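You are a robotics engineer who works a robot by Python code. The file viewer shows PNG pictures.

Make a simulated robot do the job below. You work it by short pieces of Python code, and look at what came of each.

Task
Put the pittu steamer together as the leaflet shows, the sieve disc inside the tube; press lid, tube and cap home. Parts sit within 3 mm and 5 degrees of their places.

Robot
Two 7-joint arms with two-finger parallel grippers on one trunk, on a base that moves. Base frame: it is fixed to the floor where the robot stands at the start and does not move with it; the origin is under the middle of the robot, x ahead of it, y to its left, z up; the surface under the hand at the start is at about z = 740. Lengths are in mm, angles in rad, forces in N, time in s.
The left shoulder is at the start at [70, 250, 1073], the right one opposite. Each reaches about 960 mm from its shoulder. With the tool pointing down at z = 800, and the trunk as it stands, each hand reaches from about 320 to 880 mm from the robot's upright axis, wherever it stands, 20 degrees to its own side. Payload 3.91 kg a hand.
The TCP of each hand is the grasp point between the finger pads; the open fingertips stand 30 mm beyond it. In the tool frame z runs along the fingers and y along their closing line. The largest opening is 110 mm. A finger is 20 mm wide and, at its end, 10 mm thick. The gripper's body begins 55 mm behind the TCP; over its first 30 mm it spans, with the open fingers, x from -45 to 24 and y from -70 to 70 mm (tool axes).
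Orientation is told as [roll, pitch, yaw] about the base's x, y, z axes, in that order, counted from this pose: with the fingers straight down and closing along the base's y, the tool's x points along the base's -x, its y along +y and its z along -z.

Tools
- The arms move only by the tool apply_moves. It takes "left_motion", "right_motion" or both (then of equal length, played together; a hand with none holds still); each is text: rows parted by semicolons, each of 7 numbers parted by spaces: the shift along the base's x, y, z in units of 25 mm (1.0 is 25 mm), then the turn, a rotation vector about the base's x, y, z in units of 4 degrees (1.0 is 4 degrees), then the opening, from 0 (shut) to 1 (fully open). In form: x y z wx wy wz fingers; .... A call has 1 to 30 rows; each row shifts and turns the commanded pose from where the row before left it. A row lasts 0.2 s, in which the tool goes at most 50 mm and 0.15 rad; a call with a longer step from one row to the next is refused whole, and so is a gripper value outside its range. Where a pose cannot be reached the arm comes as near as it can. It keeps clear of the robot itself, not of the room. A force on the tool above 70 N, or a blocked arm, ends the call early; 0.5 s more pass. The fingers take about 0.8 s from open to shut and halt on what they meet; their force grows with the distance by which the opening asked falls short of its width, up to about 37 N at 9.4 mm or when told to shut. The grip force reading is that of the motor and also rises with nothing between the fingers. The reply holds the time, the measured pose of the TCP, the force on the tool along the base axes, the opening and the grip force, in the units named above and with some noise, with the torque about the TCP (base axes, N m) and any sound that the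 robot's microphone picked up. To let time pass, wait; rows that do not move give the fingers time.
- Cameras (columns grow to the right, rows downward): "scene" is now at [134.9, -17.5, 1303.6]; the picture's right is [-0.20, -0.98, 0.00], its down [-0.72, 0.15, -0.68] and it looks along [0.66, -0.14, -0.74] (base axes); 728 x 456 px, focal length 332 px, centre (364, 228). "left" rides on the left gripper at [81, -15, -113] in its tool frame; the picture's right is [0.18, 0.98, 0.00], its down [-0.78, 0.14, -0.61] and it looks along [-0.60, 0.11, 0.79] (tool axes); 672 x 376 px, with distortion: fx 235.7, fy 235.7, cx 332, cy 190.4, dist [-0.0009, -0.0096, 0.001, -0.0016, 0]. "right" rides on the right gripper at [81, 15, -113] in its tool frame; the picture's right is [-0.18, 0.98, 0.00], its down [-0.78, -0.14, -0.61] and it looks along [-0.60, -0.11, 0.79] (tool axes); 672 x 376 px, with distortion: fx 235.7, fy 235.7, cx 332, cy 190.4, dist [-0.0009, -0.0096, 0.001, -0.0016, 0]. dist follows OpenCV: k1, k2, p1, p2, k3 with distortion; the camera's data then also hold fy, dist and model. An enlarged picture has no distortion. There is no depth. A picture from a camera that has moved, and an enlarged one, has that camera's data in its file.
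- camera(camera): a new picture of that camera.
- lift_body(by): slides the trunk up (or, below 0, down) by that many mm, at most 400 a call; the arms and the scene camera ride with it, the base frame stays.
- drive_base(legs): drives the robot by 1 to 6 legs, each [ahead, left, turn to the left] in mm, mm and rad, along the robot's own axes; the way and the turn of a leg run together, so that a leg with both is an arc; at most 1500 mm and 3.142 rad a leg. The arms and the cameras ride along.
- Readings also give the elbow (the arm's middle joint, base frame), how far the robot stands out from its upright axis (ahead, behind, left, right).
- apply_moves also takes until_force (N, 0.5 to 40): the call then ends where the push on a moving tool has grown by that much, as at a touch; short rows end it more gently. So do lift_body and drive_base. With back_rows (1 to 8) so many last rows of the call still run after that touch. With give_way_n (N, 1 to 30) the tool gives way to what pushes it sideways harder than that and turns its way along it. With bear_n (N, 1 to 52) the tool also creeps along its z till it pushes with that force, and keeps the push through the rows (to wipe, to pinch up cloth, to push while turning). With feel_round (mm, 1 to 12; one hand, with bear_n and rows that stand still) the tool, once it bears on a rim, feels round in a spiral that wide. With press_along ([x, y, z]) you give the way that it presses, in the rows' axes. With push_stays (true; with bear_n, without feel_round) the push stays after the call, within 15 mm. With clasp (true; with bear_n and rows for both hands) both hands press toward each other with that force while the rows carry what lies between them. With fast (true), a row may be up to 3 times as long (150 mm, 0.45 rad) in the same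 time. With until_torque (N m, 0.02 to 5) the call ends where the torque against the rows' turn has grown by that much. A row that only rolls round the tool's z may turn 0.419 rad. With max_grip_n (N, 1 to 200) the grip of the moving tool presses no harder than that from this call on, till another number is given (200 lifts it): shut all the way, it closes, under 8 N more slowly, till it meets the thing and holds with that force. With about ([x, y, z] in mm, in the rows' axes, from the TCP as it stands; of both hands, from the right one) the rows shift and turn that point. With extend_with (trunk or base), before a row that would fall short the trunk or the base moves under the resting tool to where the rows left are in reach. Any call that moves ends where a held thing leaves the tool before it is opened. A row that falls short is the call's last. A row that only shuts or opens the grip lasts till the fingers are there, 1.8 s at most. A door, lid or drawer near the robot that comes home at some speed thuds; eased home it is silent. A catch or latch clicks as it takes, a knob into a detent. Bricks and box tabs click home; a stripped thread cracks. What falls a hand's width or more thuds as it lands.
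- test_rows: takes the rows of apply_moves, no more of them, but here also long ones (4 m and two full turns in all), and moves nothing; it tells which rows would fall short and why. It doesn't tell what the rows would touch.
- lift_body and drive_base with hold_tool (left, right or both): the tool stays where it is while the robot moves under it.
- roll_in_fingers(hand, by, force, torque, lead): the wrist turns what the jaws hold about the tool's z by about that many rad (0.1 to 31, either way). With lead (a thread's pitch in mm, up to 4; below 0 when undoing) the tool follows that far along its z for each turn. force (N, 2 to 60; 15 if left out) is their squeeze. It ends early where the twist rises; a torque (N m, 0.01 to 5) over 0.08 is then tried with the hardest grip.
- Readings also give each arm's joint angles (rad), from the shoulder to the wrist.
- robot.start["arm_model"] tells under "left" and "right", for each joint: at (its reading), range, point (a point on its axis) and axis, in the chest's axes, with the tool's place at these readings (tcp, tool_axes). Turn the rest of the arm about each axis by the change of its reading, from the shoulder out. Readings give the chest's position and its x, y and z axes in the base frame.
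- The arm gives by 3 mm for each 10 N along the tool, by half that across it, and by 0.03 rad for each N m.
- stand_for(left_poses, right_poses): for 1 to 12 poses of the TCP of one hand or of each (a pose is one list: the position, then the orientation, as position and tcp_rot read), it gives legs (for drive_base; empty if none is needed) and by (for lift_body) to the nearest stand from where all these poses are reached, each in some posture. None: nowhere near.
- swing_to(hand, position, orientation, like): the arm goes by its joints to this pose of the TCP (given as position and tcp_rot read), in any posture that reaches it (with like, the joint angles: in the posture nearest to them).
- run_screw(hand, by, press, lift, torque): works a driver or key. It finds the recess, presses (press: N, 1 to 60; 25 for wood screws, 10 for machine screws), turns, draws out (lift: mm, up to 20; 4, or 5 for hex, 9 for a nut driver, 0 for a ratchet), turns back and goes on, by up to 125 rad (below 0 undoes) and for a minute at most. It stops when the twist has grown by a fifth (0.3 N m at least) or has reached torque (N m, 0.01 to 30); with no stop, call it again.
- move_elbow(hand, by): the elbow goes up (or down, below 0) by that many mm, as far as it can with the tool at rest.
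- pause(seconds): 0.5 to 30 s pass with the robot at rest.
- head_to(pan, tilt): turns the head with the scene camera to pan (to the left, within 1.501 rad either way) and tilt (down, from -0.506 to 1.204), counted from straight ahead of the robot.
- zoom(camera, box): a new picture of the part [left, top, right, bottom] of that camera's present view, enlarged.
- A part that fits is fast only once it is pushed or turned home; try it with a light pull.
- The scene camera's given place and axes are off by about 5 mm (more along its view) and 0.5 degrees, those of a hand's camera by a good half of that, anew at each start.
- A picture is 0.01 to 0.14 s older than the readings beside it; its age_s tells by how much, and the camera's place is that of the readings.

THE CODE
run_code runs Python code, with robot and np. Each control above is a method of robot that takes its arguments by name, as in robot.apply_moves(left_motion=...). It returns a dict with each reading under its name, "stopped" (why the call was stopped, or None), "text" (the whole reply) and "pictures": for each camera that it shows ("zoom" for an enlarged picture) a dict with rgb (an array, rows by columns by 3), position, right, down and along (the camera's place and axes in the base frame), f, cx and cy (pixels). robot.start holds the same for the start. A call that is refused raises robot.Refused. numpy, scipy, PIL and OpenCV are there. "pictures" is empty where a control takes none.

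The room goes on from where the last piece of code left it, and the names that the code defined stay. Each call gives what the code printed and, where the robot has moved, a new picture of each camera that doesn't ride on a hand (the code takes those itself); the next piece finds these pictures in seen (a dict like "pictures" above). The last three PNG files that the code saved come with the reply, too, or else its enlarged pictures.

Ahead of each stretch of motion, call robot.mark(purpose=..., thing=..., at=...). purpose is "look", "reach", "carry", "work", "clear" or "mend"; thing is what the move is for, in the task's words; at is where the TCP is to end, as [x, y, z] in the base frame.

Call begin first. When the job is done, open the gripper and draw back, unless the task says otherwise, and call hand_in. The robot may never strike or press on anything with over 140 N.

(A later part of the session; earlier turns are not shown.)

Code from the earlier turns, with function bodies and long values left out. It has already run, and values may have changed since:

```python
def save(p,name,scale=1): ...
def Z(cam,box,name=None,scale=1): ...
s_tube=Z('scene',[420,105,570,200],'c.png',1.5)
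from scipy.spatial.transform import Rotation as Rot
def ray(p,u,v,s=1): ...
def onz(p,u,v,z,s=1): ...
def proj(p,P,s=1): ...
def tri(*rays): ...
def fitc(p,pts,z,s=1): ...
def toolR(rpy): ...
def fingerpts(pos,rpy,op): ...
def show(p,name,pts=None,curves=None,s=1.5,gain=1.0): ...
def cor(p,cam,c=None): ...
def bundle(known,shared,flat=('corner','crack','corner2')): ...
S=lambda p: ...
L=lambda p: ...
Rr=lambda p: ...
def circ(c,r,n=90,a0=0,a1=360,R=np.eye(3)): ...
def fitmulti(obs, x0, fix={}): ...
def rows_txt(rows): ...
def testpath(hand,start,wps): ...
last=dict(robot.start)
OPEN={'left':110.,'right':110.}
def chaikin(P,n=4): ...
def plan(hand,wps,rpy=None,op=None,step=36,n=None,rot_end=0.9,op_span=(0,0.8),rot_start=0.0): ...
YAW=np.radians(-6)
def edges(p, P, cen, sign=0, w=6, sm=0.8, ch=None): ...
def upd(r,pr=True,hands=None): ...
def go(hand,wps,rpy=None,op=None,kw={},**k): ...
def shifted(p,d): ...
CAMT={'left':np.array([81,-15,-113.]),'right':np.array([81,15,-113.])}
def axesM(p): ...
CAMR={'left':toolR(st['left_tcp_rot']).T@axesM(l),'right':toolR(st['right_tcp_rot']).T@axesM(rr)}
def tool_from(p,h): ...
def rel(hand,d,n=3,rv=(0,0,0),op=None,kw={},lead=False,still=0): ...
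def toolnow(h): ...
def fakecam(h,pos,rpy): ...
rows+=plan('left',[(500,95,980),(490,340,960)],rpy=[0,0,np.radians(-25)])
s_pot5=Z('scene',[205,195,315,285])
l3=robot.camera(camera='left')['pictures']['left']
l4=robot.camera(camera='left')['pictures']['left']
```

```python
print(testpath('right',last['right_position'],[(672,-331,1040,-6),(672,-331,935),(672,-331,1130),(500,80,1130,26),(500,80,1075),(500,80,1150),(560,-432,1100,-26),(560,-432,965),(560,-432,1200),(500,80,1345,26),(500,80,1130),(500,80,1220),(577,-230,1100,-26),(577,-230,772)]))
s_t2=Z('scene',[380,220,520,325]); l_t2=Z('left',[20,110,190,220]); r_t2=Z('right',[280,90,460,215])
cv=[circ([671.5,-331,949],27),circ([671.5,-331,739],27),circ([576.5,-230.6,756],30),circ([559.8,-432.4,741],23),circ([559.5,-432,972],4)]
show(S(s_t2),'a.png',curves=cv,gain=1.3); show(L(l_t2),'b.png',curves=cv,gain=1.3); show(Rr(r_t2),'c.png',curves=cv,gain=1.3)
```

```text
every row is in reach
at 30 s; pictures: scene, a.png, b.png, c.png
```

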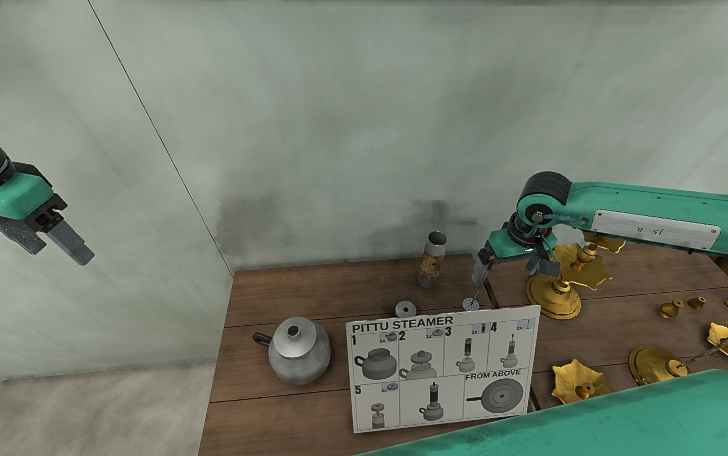

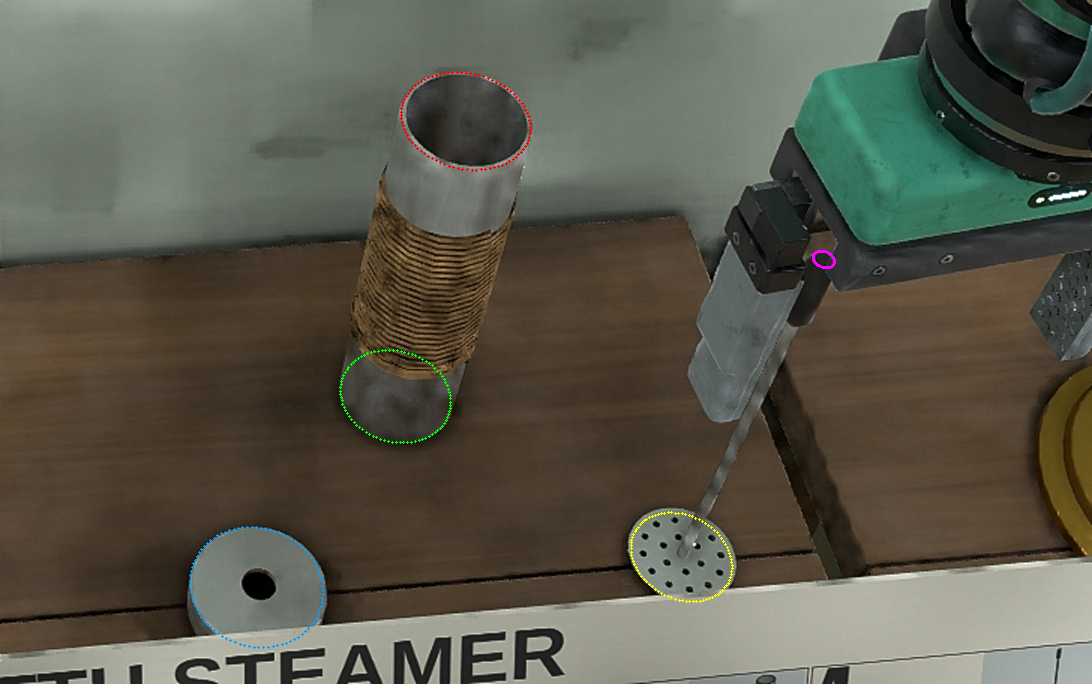

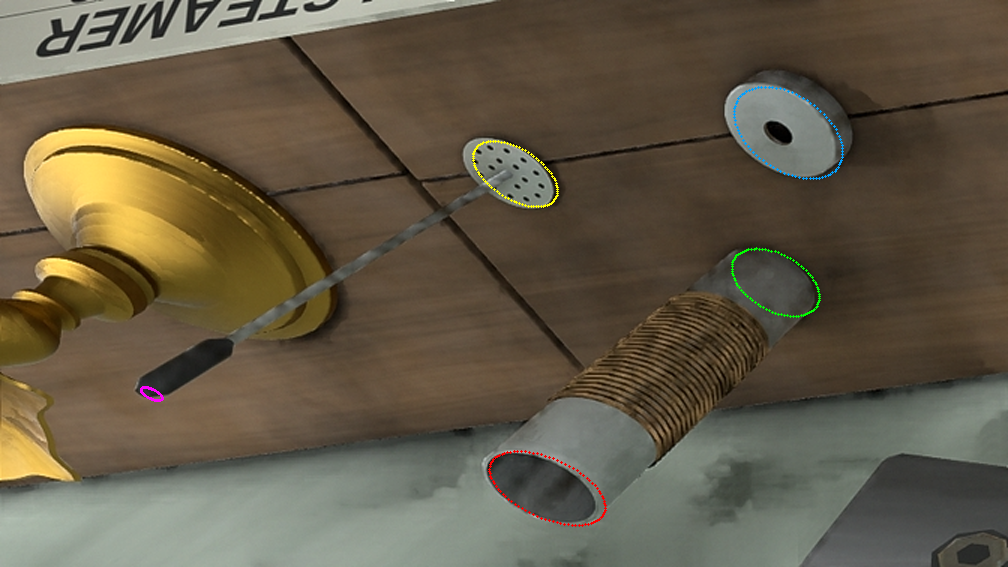

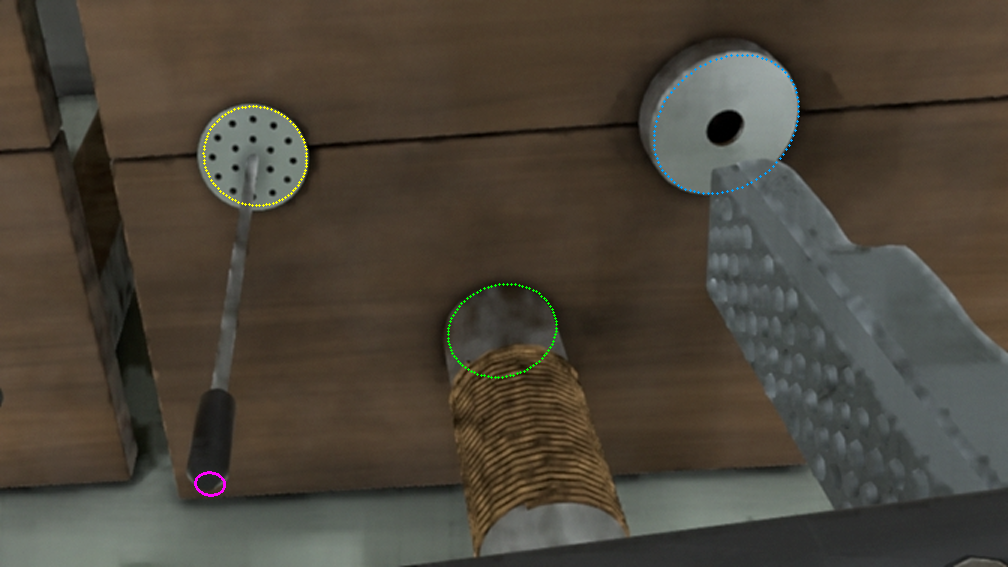

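```python
CMD={'p':np.array([460.5,-380.3,1088.0]),'r':np.array([0.001,0.001,0.001])}
def runR(rows,kw={}):
    r=upd(robot.apply_moves(right_motion=rows_txt(rows),**kw),hands=['right'])
    A=np.array(rows); OPEN['right']=A[-1,6]*110
    if r['stopped'] is None:
        CMD['p']=CMD['p']+A[:,:3].sum(0)*25
        Rm=Rot.from_euler('xyz',CMD['r'])
        for a in A: Rm=Rot.from_rotvec(np.radians(a[3:6]*4))*Rm
        CMD['r']=Rm.as_euler('xyz')
    else:
        CMD['p']=CMD['p']+A[:,:3].sum(0)*25; CMD['p'][2]=last['right_position'][2]
    print('CMD',CMD['p'],CMD['r']*57.3); return r
def planR(wps,rpy=None,op=None,start=None,**k):
    keep=(last['right_position'],last['right_tcp_rot'])
    last['right_position'],last['right_tcp_rot']=(CMD['p'] if start is None else start),CMD['r']
    rows=plan('right',wps,rpy,op,**k); last['right_position'],last['right_tcp_rot']=keep
    return rows
def relrows(d,n=3,rv=(0,0,0),op=None,lead=False,still=0):
    o=(OPEN['right'] if op is None else op)/110
    d=np.array(d,float); rv=np.array(rv,float)
    wl=np.linspace(2,0,n+1)[:-1]**3 if lead else np.ones(n); wl=wl/wl.sum()
    return [[*(d[:2]*wl[i]/25),d[2]/n/25,*(rv*wl[i]/4),o] for i in range(n)]+[[0,0,0,0,0,0,o]]*still
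robot.mark(purpose='reach',thing='tube',at=[671.5,-331,938])
r=runR(planR([(655,-333,1075),(671.5,-331,1003)],rpy=[0,0,YAW],op=96,step=30))
r_t3=Z('right',[230,60,450,240]); show(Rr(r_t3),'a.png',curves=cv,gain=1.3)
r5=robot.camera(camera='right')['pictures']['right']; save(r5,'b.png',1.5)
```

```text
time_s: 33.3
right_position: [671.4, -328.1, 1002.4]
right_tcp_rot: [0.0, 0.005, -0.101]
right_wrist_force: [-0.1, -0.3, 0.2]
right_wrist_torque: [0.01, 0.01, 0.01]
right_opening: 96.1
right_gripper_force: 0.0
right_joint angles: [1.216, 0.728, -1.593, 1.267, -1.752, 1.246, -2.47]
right_elbow: [363.7, -499.9, 1314.7]
chest position: [5.1, 0.7, 1424.4]
stopped: None
CMD [ 671.5 -331.  1003. ] [ 0.  0. -6.]
at 33 s; pictures: scene, a.png, b.png
```

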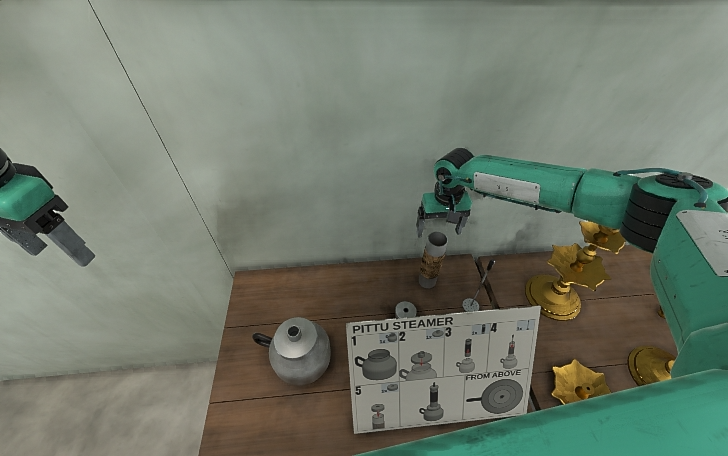

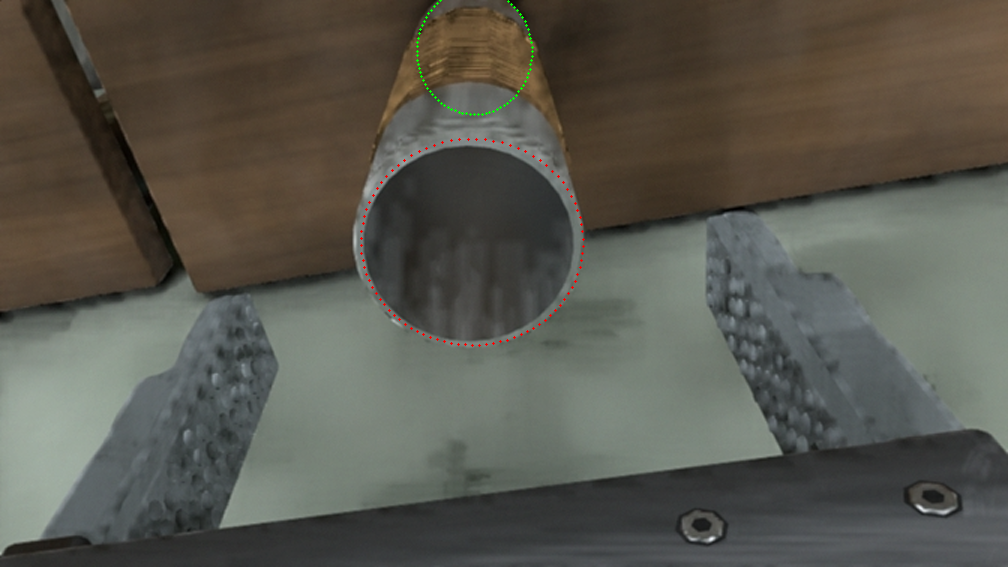

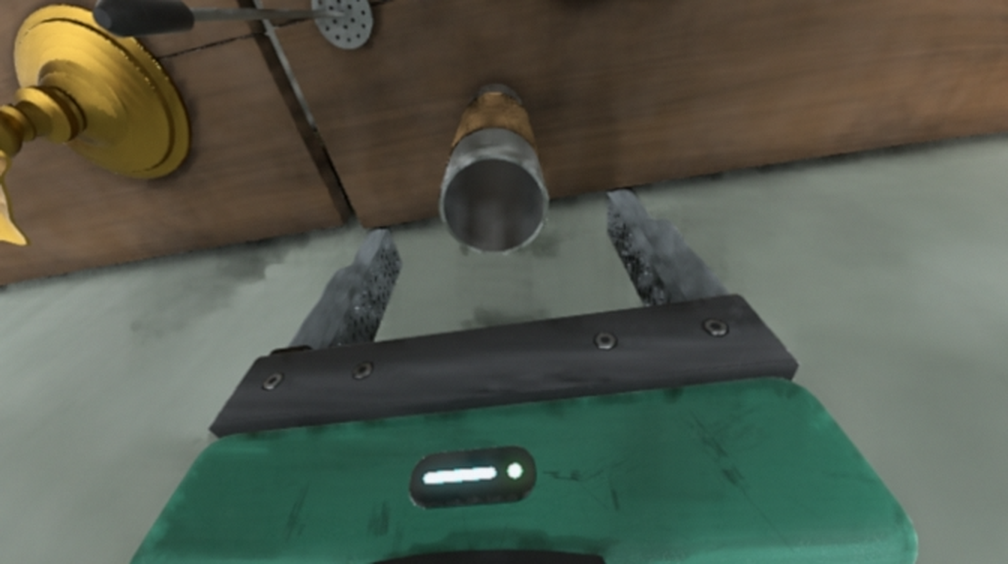

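```python
c=np.array([671.8,-332,949])
et=edges(Rr(r_t3),circ(c,25.5),c,+1,w=5); et2=edges(S(s_t2),circ(c,25.5),c,+1,w=3)
xt,er=fitmulti([(Rr(r_t3),et,1),(S(s_t2),et2,1)],[*c,25.5]); print(xt,er, tool_from(r_t3,'right')[0])
r_rod2=Z('right',[50,0,260,70]); s_rod2=Z('scene',[440,245,530,320])
rows=planR([(xt[0],xt[1]-1.5,985),(xt[0],xt[1]-1.5,938)],n=6)
for i,o in enumerate((96,96,96,94,88,78)): rows[i][6]=o/110
r=runR(rows)
r_t4=Z('right',[230,70,450,250])
et=edges(Rr(r_t4),circ(xt[:3],xt[3],60,80,280),c,+1,w=10); x,er=fitmulti([(Rr(r_t4),et,1)],xt,fix={3:xt[3]}); print(x,er,tool_from(r_t4,'right')[0])
show(Rr(r_t4),'a.png',curves=[circ(xt[:3],xt[3])],gain=1.3)
show(Rr(r_rod2),'b.png',curves=cv,gain=1.3)
```

```text
[ 671.48 -331.63  949.22   25.41] 0.24 [ 671.46 -328.69 1005.32]
time_s: 34.8
right_position: [670.2, -332.6, 938.9]
right_tcp_rot: [0.0, 0.003, -0.106]
right_wrist_force: [0.5, 1.0, 0.3]
right_wrist_torque: [0.01, 0.02, -0.02]
right_opening: 77.8
right_gripper_force: 0.2
right_joint angles: [1.131, 0.668, -1.606, 1.138, -1.768, 1.152, -2.517]
right_elbow: [366.2, -482.9, 1282.5]
chest position: [5.3, 0.8, 1424.4]
stopped: None
CMD [ 671.48 -333.13  938.  ] [ 0.  0. -6.]
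[ 669.85 -330.84  946.93   25.41] 0.06 [ 670.35 -331.74  938.61]
at 35 s; pictures: scene, a.png, b.png
```

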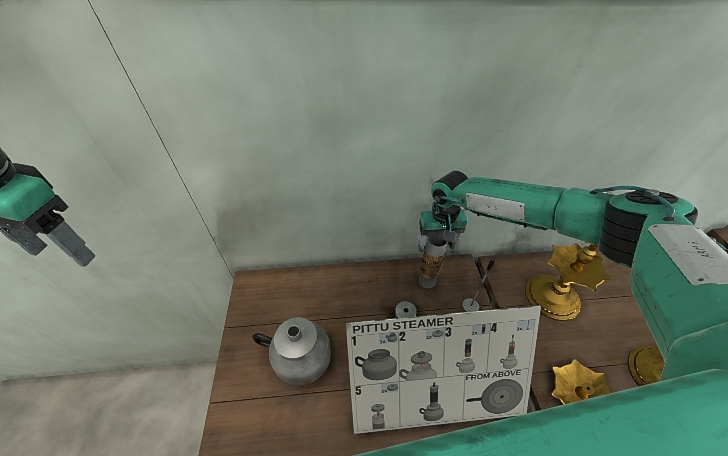

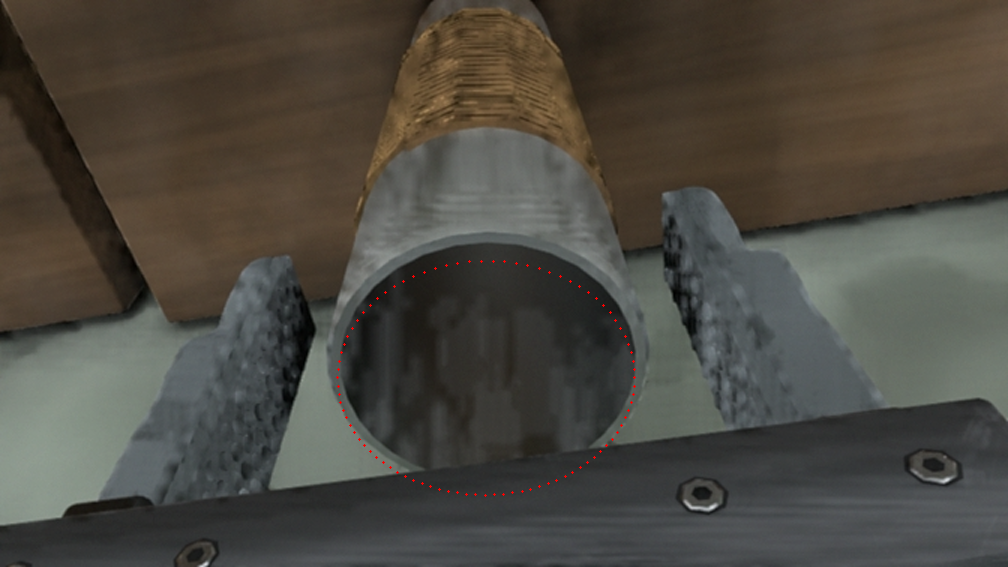

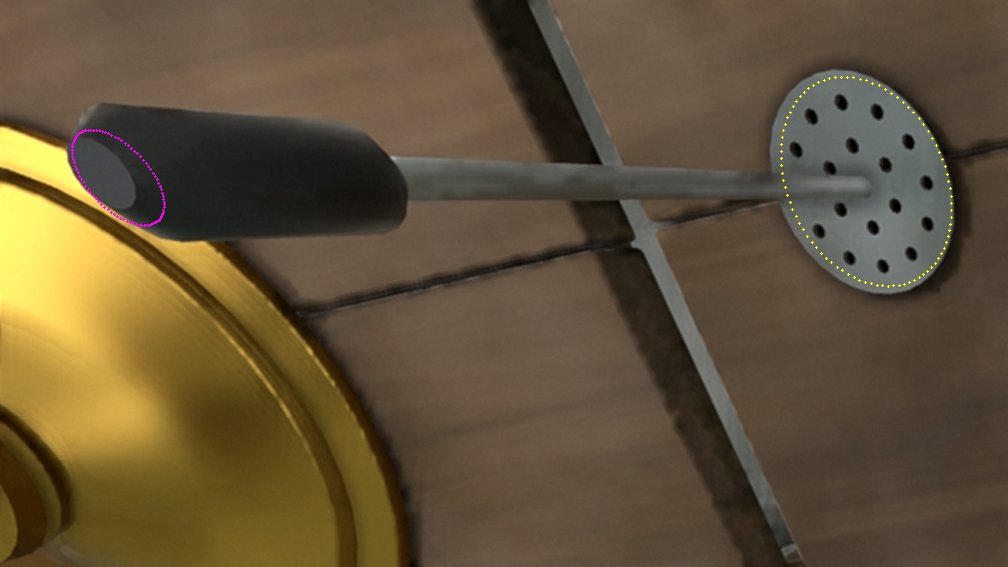

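```python
r=runR([[0,0.03,0,0,0,0,66/110],[0,0,0,0,0,0,58/110],[0,0,0,0,0,0,52/110],[0,0,0,0,0,0,0]])
if 49<last['right_opening']<58:
    r_t5=Z('right',[230,50,450,230])
    robot.mark(purpose='carry',thing='tube',at=[501,80.5,1084])
    r=runR(planR([(670,-328,1080),(625,-120,1145),(520,55,1140),(501,80.5,1120)],step=30)+relrows((0,0,0),n=1))
    s_a=Z('scene',[235,285,356,375]); l_a=Z('left',[155,55,285,135]); r_a=Z('right',[270,20,400,110])
    LID=np.array([501,80.5,875])
    tb=CMD['p']-[0,0,200]
    cv=[circ(LID,51),circ(LID+[0,0,31.3],14.1),circ(tb,27.2)]
    show(S(s_a),'a.png',curves=cv,gain=1.3); show(L(l_a),'b.png',curves=cv,gain=1.3); show(Rr(r_a),'c.png',curves=cv,gain=1.3)
```

```text
time_s: 36.7
right_position: [670.3, -332.8, 938.0]
right_tcp_rot: [-0.001, 0.0, -0.107]
right_wrist_force: [-0.1, 0.1, 0.6]
right_mean force: [-0.14, 0.31, 1.57]
right_wrist_torque: [0.06, -0.03, -0.01]
right_opening: 55.3
right_gripper_force: 37.0
right_joint angles: [1.131, 0.667, -1.604, 1.138, -1.77, 1.148, -2.515]
right_elbow: [366.2, -482.9, 1282.5]
chest position: [4.8, 0.9, 1424.4]
stopped: None
CMD [ 671.48 -332.38  938.  ] [ 0.  0. -6.]
time_s: 42.1
right_position: [500.1, 80.6, 1120.1]
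right_tcp_rot: [-0.003, 0.001, -0.107]
right_wrist_force: [0.6, -0.4, -1.1]
right_wrist_torque: [0.01, -0.01, 0.0]
right_opening: 55.3
right_gripper_force: 36.5
right_joint angles: [1.344, 0.147, -1.606, 1.656, -1.803, 1.524, -1.515]
right_elbow: [457.4, -285.4, 1330.7]
chest position: [6.0, 1.9, 1423.5]
stopped: None
CMD [ 501.    80.5 1120. ] [ 0.  0. -6.]
at 42 s; pictures: scene, a.png, b.png, c.png
```

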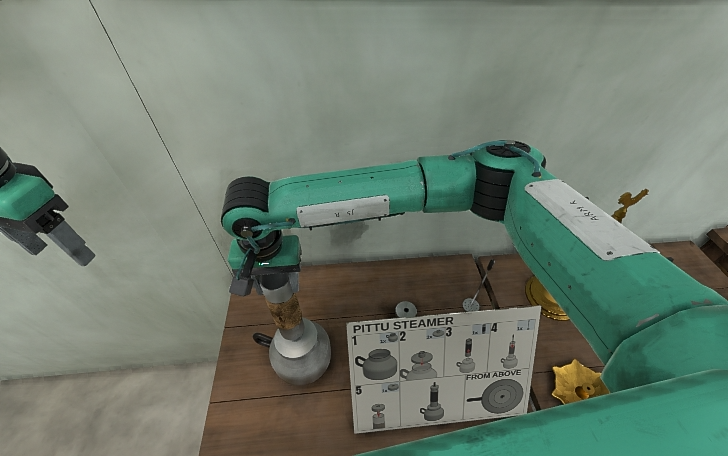

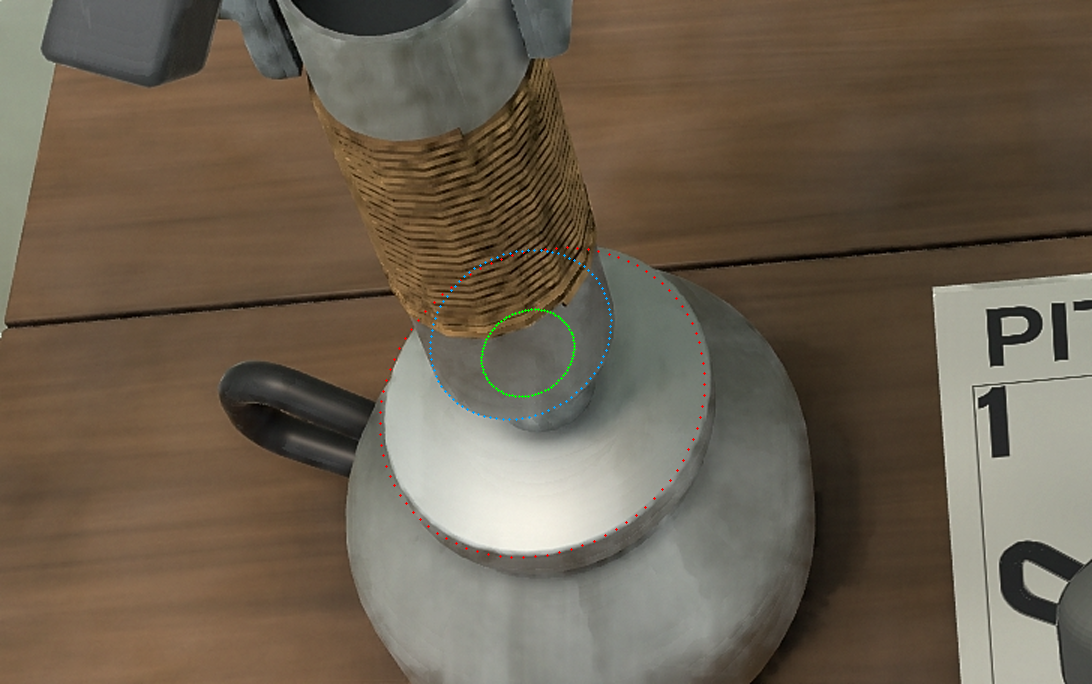

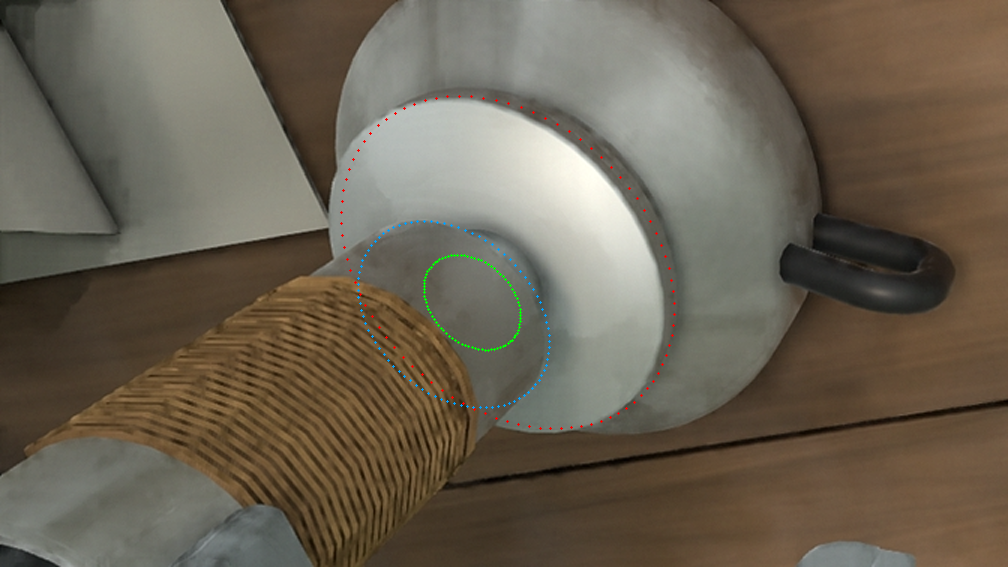

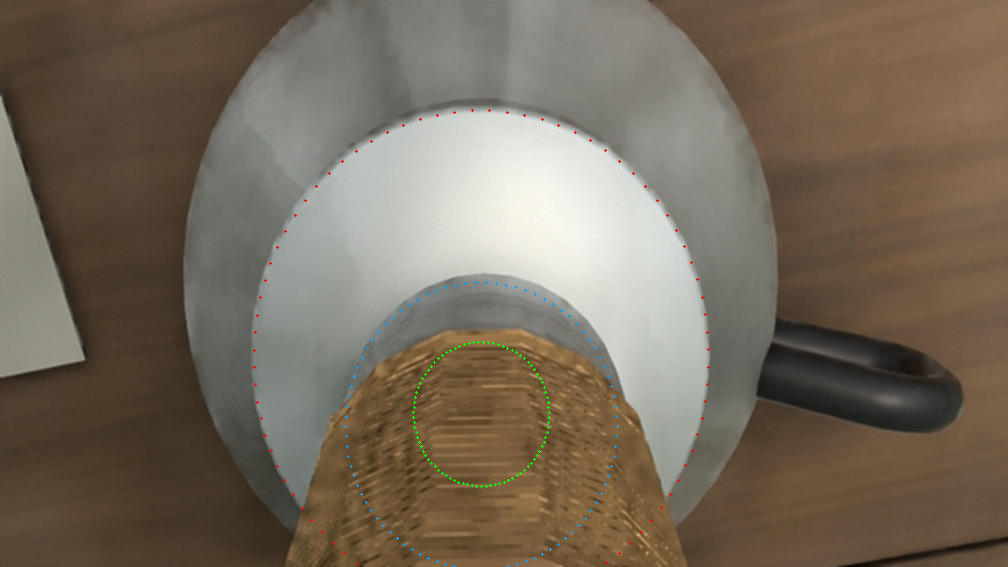

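```python
def rel_off(p,az,lidspan=125,zt=920,Rt=27.8,name=None):
    e=edges(p,circ(LID,51,80,az-lidspan,az+lidspan),LID,-1,w=9,ch=[0,0,1]); x1,e1=fitmulti([(p,e,1)],[*LID,51],fix={2:LID[2]})
    e=edges(p,circ(x1[:3],x1[3],80,az-lidspan,az+lidspan),LID,-1,w=3,ch=[0,0,1]); x1,e1=fitmulti([(p,e,1)],x1,fix={2:LID[2]})
    c=np.r_[x1[:2],zt]
    e=edges(p,circ(c,Rt,60,az-70,az+70),c,+1,w=8); x2,e2=fitmulti([(p,e,1)],[*c,Rt],fix={2:zt,3:Rt})
    print(x1,e1,x2,e2,'move by',x1[:2]-x2[:2])
    if name: show(p,name,curves=[circ(x1[:3],x1[3]),circ(x2[:3],x2[3])])
rel_off(S(s_a),195,name='a.png'); rel_off(L(l_a),107,name='b.png'); rel_off(Rr(r_a),164,lidspan=115,name='c.png')
```

```text
[501.68  78.84 875.    51.31] 0.09 [501.2   79.83 920.    27.8 ] 0.29 move by [ 0.47 -0.99]
[500.95  76.36 875.    51.35] 0.13 [500.95  78.12 920.    27.8 ] 0.19 move by [ 0.   -1.76]
[500.58  80.28 875.    51.2 ] 0.21 [500.32  81.51 920.    27.8 ] 0.04 move by [ 0.26 -1.23]
at 42 s; pictures: a.png, b.png, c.png
```

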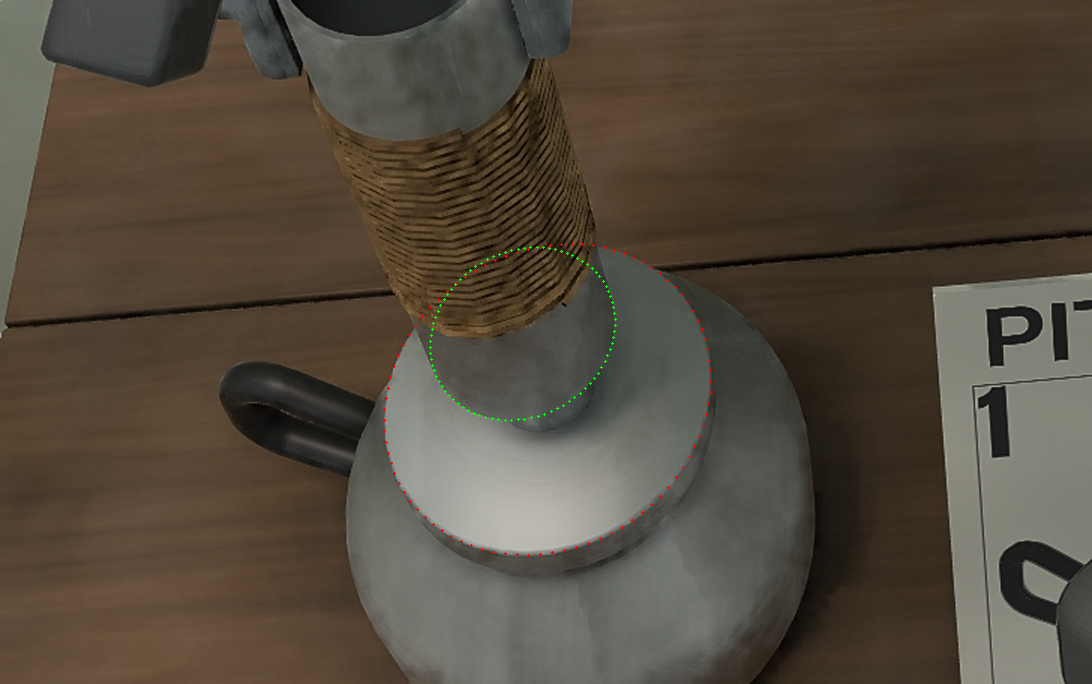

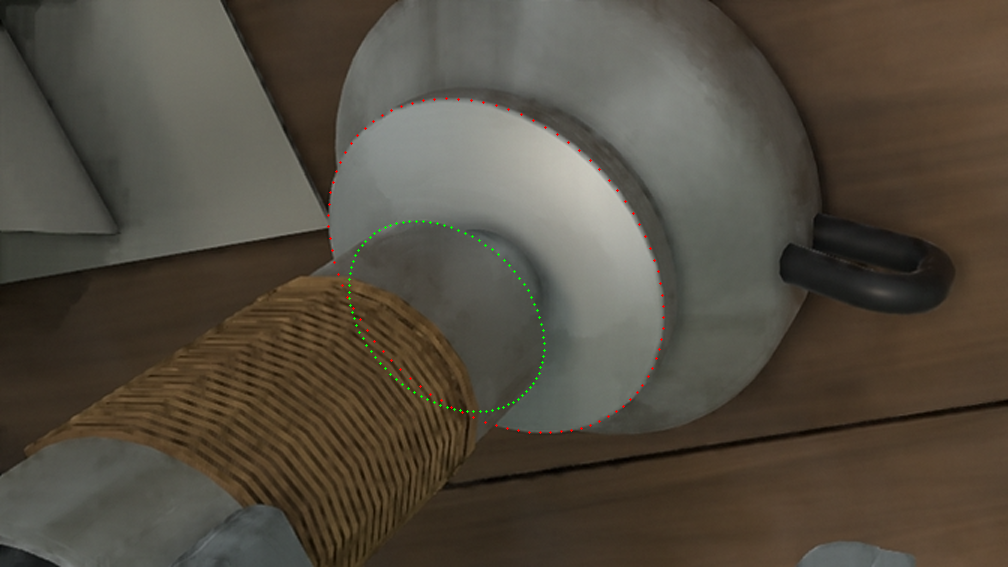

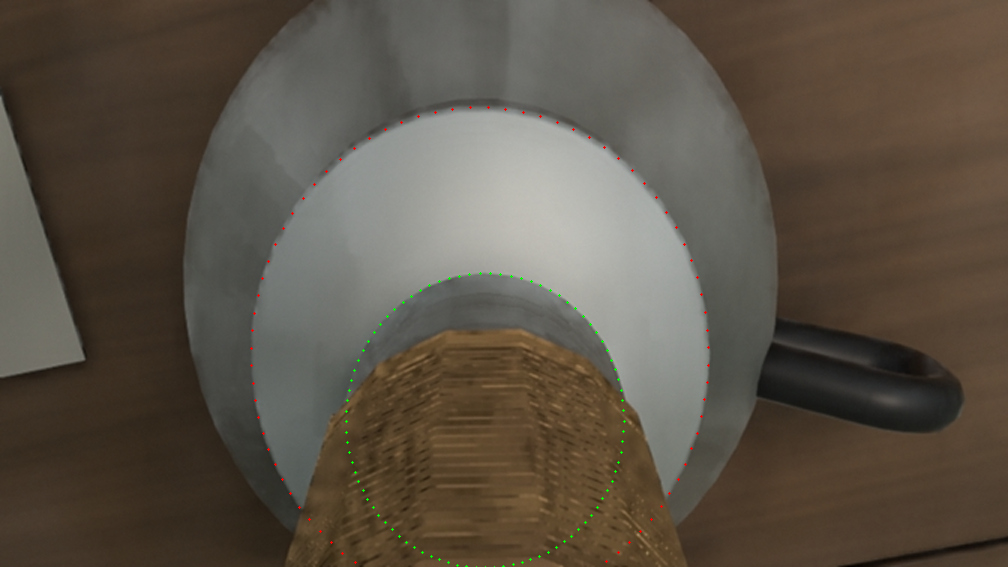

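```python
rows=[[0.2/25,-1.2/25,-2/25,0,0,0,0]]+[[0,0,-2.5/25,0,0,0,0]]*6+[[0,0,-3.5/25,0,0,0,0]]*8
r=runR(rows,dict(until_force=5))
s_a=Z('scene',[235,285,356,375]); l_a=Z('left',[155,55,285,135]); r_a=Z('right',[270,20,400,110])
zt=last['right_position'][2]-200
rel_off(S(s_a),195,zt=zt,name='a.png'); rel_off(L(l_a),107,zt=zt,name='b.png'); rel_off(Rr(r_a),164,zt=zt,lidspan=115)
```

```text
time_s: 45.6
right_position: [500.2, 80.4, 1084.4]
right_tcp_rot: [-0.006, 0.002, -0.109]
right_wrist_force: [-0.2, -1.0, -3.2]
right_wrist_torque: [-0.09, -0.01, -0.01]
right_opening: 55.3
right_gripper_force: 37.0
right_joint angles: [1.3, 0.141, -1.646, 1.627, -1.847, 1.478, -1.525]
right_elbow: [455.5, -289.2, 1313.2]
chest position: [6.4, 1.9, 1423.4]
heard: snap
stopped in row 15 (right hand): the force on the tool changed by as much as was asked; the commanded pose now lies on the row's line, as far along as the tool got
stopped: stopped in row 15 (right hand): the force on the tool changed by as much as was asked; the commanded pose now lies on the row's line, as far along as the tool got
CMD [ 501.2   79.3 1084.4] [ 0.  0. -6.]
[501.74  78.93 875.    51.35] 0.09 [500.89  78.46 884.4   27.8 ] 0.15 move by [0.85 0.47]
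[500.77  76.09 875.    51.41] 0.12 [500.43  77.09 884.4   27.8 ] 0.06 move by [ 0.35 -1.  ]
[501.75  78.9  875.    51.24] 0.2 [501.05  79.19 884.4   27.8 ] 0.04 move by [ 0.71 -0.29]
at 46 s; pictures: scene, a.png, b.png
```

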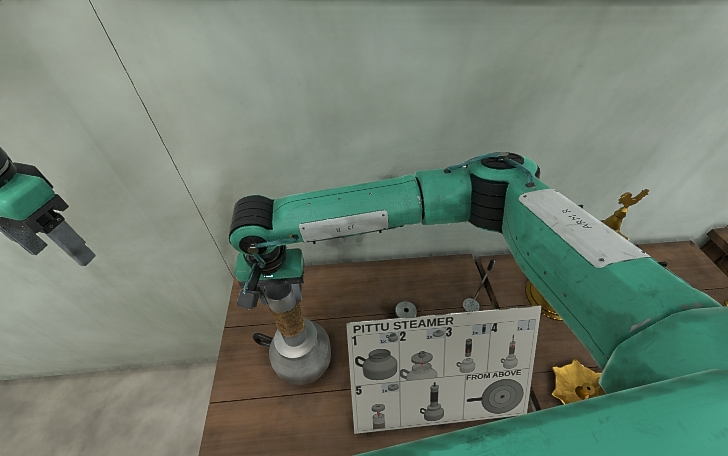

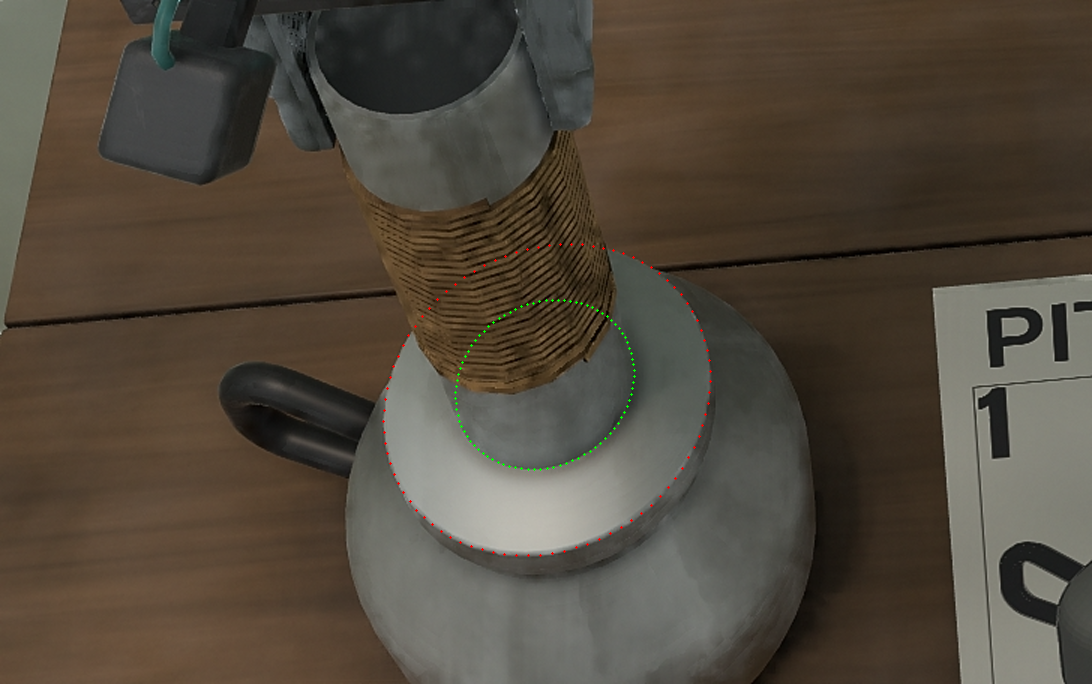

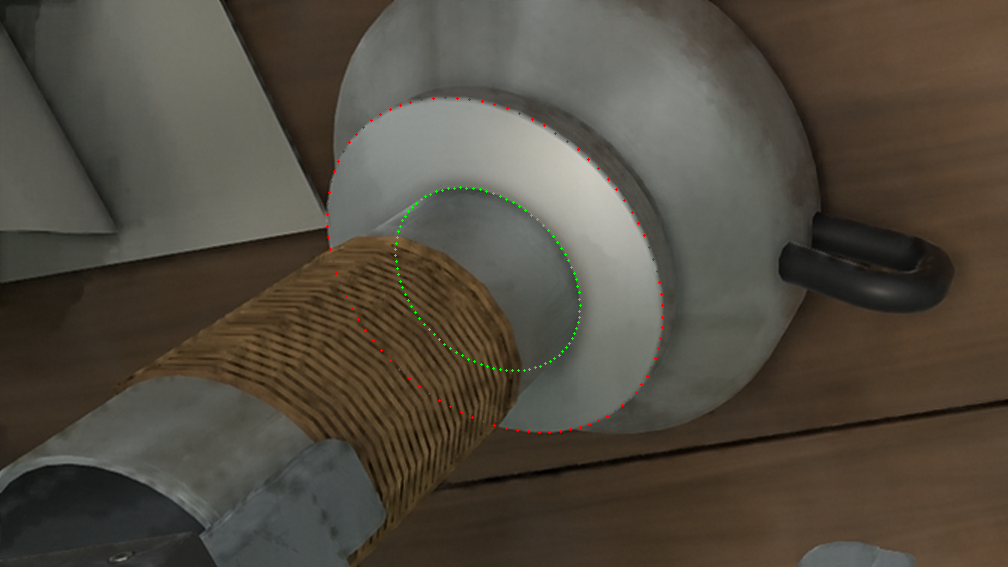

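```python
robot.mark(purpose='work',thing='tube',at=[501,79.5,1083])
r=runR(relrows((0,0,0),n=6),dict(bear_n=28))
f=last['right_wrist_force'][2]
r=runR(relrows((0,0,f*0.41+1.5),n=4,still=3))
save(Z('scene',[200,255,400,390]),'a.png',1.5)
```

```text
time_s: 47.0
right_position: [500.0, 80.4, 1084.3]
right_tcp_rot: [-0.006, 0.002, -0.109]
right_wrist_force: [-3.1, -3.8, 26.4]
right_mean force: [-1.54, -2.91, 20.33]
right_wrist_torque: [-0.25, 0.19, 0.0]
right_opening: 55.3
right_gripper_force: 36.6
right_joint angles: [1.299, 0.138, -1.646, 1.614, -1.847, 1.477, -1.534]
right_elbow: [454.4, -284.8, 1312.4]
chest position: [2.3, 1.2, 1424.8]
stopped: None
CMD [ 501.2   79.3 1084.4] [ 0.  0. -6.]
time_s: 48.5
right_position: [500.1, 80.3, 1084.4]
right_tcp_rot: [-0.004, 0.002, -0.109]
right_wrist_force: [-0.2, -0.5, -1.4]
right_mean force: [-0.49, -0.49, -1.76]
right_wrist_torque: [-0.07, 0.01, 0.0]
right_opening: 55.3
right_gripper_force: 36.2
right_joint angles: [1.302, 0.141, -1.648, 1.627, -1.847, 1.477, -1.525]
right_elbow: [452.8, -287.3, 1314.4]
chest position: [5.6, 1.2, 1424.5]
stopped: None
CMD [ 501.2    79.3  1096.72] [ 0.  0. -6.]
at 49 s; pictures: scene, a.png
```

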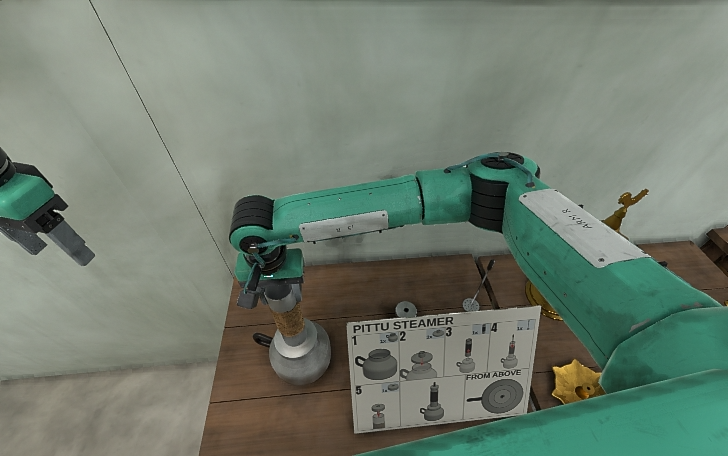

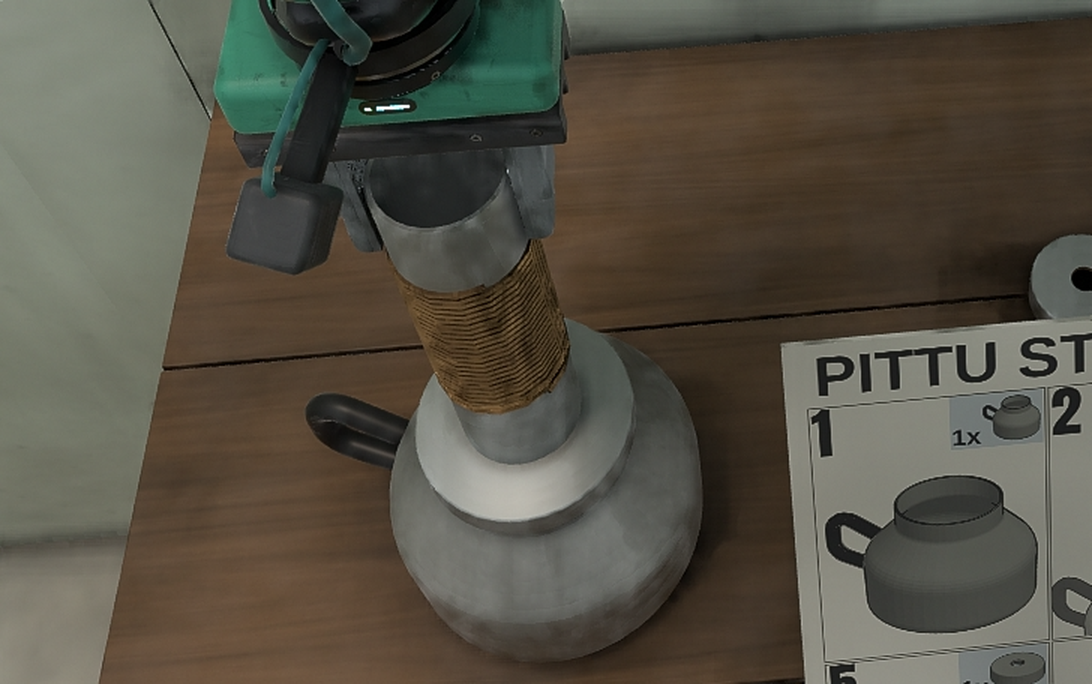

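```python
CMD['p'][2]=1085
r=runR(relrows((0,0,1.3),n=1,still=3))
print(tri(ray(Rr(r_rod2),104,173,1.5),ray(Rr(r_t2),209,480,1.5),ray(S(s_tube),941,250,1.5)))
if r['right_mean force'][2]<-2.5:
    robot.mark(purpose='clear',thing='tube',at=[501,79.5,1140])
    r=runR([[0,0,-1.6/25,0,0,0,0],[0,0,0,0,0,0,90/110]])
    robot.mark(purpose='reach',thing='sieve disc',at=[559.3,-432.3,965])
    up=[[0,0,d/25,0,0,0,90/110] for d in (8,16,22)]
    rows=up+planR([(503,70,1160),(550,-200,1140),(559.3,-425,1085),(559.3,-432.3,1020)],op=50,start=CMD['p']+[0,0,46],step=34,op_span=(0.2,0.8))+relrows((0,0,0),n=1,op=50)
    r=runR(rows)
    r_b=Z('right',[260,40,410,180]); cvr=[circ([559.8,-432.4,741],24.6),circ([559.3,-432.3,972],3)]
    show(Rr(r_b),'a.png',curves=cvr,gain=1.4)
    s_b=Z('scene',[220,250,341,340]); l_b=Z('left',[120,90,250,175])
    cvt=[circ([500.5,80,1093],25.4),circ([500.5,80,1093],27.8)]
    show(S(s_b),'b.png',curves=cvt,gain=1.3); show(L(l_b),'c.png',curves=cvt,gain=1.3)
```

```text
time_s: 49.4
right_position: [501.2, 81.2, 1083.2]
right_tcp_rot: [-0.004, 0.004, -0.109]
right_wrist_force: [-0.5, 0.4, -3.7]
right_mean force: [-0.01, -0.04, -4.35]
right_wrist_torque: [-0.04, 0.07, -0.01]
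right_opening: 55.3
right_gripper_force: 36.4
right_joint angles: [1.302, 0.141, -1.646, 1.623, -1.843, 1.477, -1.529]
right_elbow: [452.8, -287.3, 1314.4]
chest position: [5.9, 1.2, 1424.5]
stopped: None
CMD [ 501.2   79.3 1086.3] [ 0.  0. -6.]
(array([ 558.75, -432.08,  972.31]), [0.5, 0.6, 0.4])
time_s: 50.3
right_position: [501.0, 81.3, 1082.8]
right_tcp_rot: [-0.004, 0.006, -0.105]
right_wrist_force: [-0.4, 0.7, 0.1]
right_wrist_torque: [-0.03, -0.02, -0.01]
right_opening: 90.2
right_gripper_force: 0.0
right_joint angles: [1.3, 0.141, -1.646, 1.621, -1.843, 1.477, -1.531]
right_elbow: [454.7, -286.0, 1314.8]
chest position: [5.6, 1.2, 1424.5]
stopped: None
CMD [ 501.2   79.3 1084.7] [ 0.  0. -6.]
time_s: 55.7
right_position: [558.2, -431.5, 1017.6]
right_tcp_rot: [-0.004, -0.003, -0.105]
right_wrist_force: [0.0, 0.1, 0.3]
right_wrist_torque: [-0.01, 0.02, 0.02]
right_opening: 50.3
right_gripper_force: 0.1
right_joint angles: [1.183, 1.101, -1.614, 1.62, -1.78, 1.192, -2.475]
right_elbow: [254.1, -598.0, 1349.2]
chest position: [4.3, -0.2, 1424.8]
stopped: None
CMD [ 559.3 -432.3 1020. ] [ 0.  0. -6.]
at 56 s; pictures: scene, a.png, b.png, c.png
```

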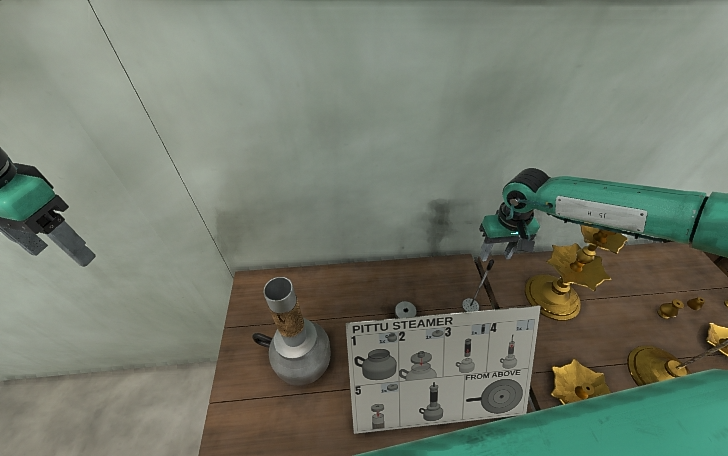

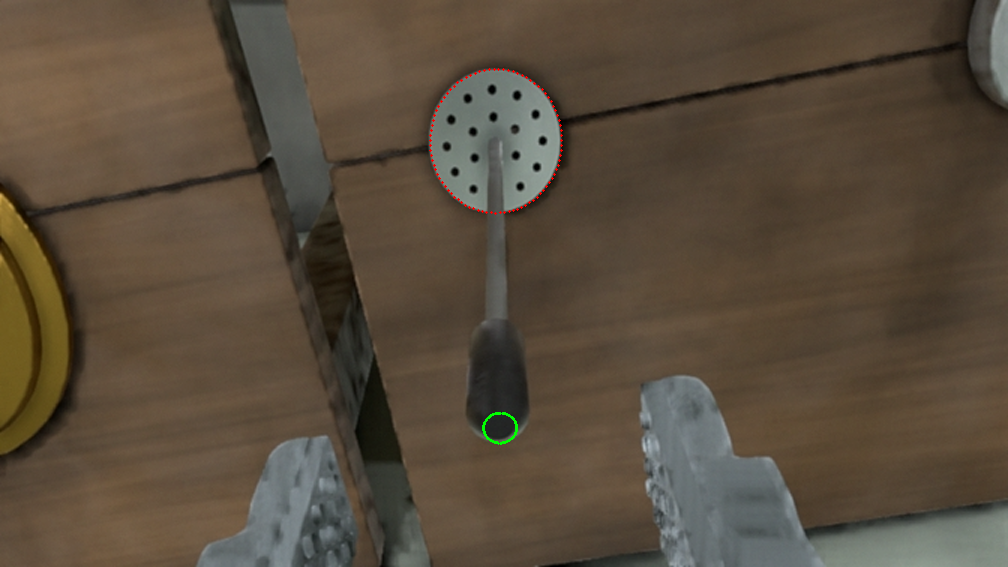

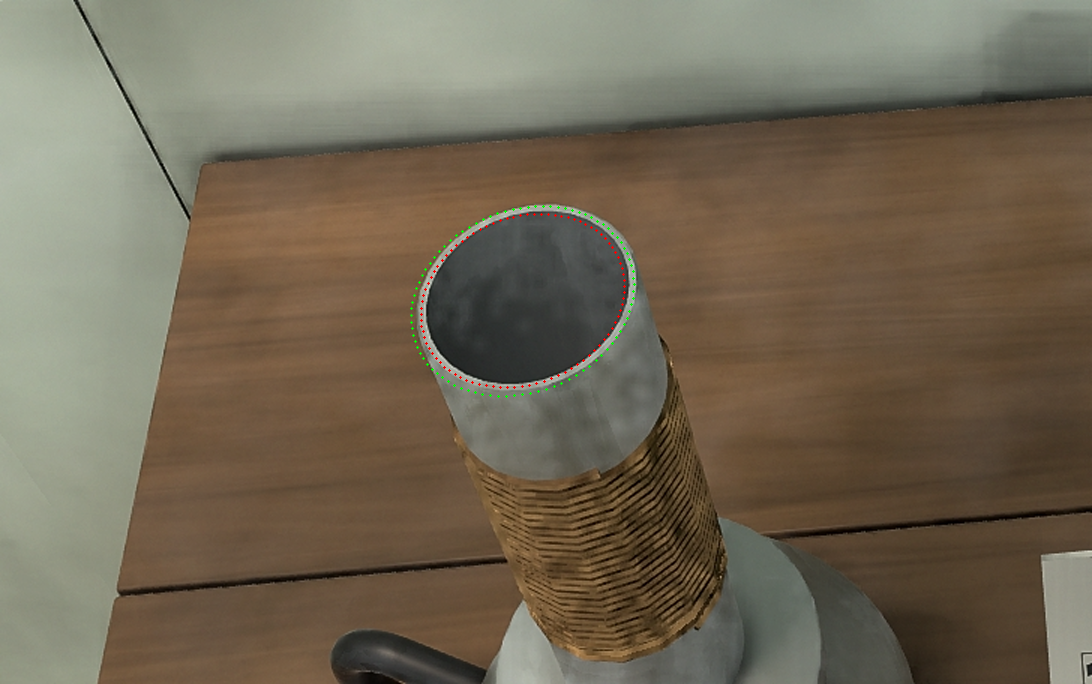

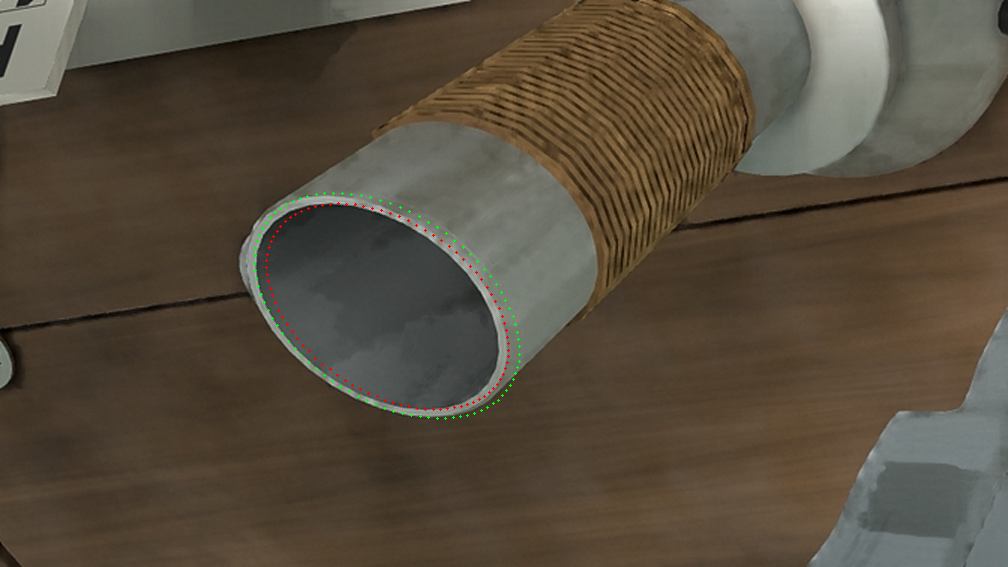

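```python
rows=planR([(559.6,-432.8,1000),(559.6,-432.8,967)],n=6)
for i,o in enumerate((50,50,50,46,38,30)): rows[i][6]=o/110
r=runR(rows)
r_b2=Z('right',[240,40,440,230]); T,R=tool_from(r_b2,'right'); print(T)
show(Rr(r_b2),'a.png',curves=cvr,gain=1.4,pts=fingerpts(T,last['right_tcp_rot'],30))
l_b2=Z('left',[10,130,130,210]); show(L(l_b2),'b.png',gain=1.4)
```

```text
time_s: 57.3
right_position: [557.6, -432.4, 967.0]
right_tcp_rot: [-0.003, 0.004, -0.102]
right_wrist_force: [0.5, -0.2, -0.6]
right_wrist_torque: [0.0, -0.01, 0.01]
right_opening: 30.1
right_gripper_force: 0.0
right_joint angles: [1.11, 1.045, -1.63, 1.531, -1.805, 1.11, -2.492]
right_elbow: [266.5, -587.2, 1323.5]
chest position: [4.3, -0.1, 1424.8]
stopped: None
CMD [ 559.6 -432.8  967. ] [ 0.  0. -6.]
[ 558.97 -431.18  965.9 ]
at 57 s; pictures: scene, a.png, b.png
```

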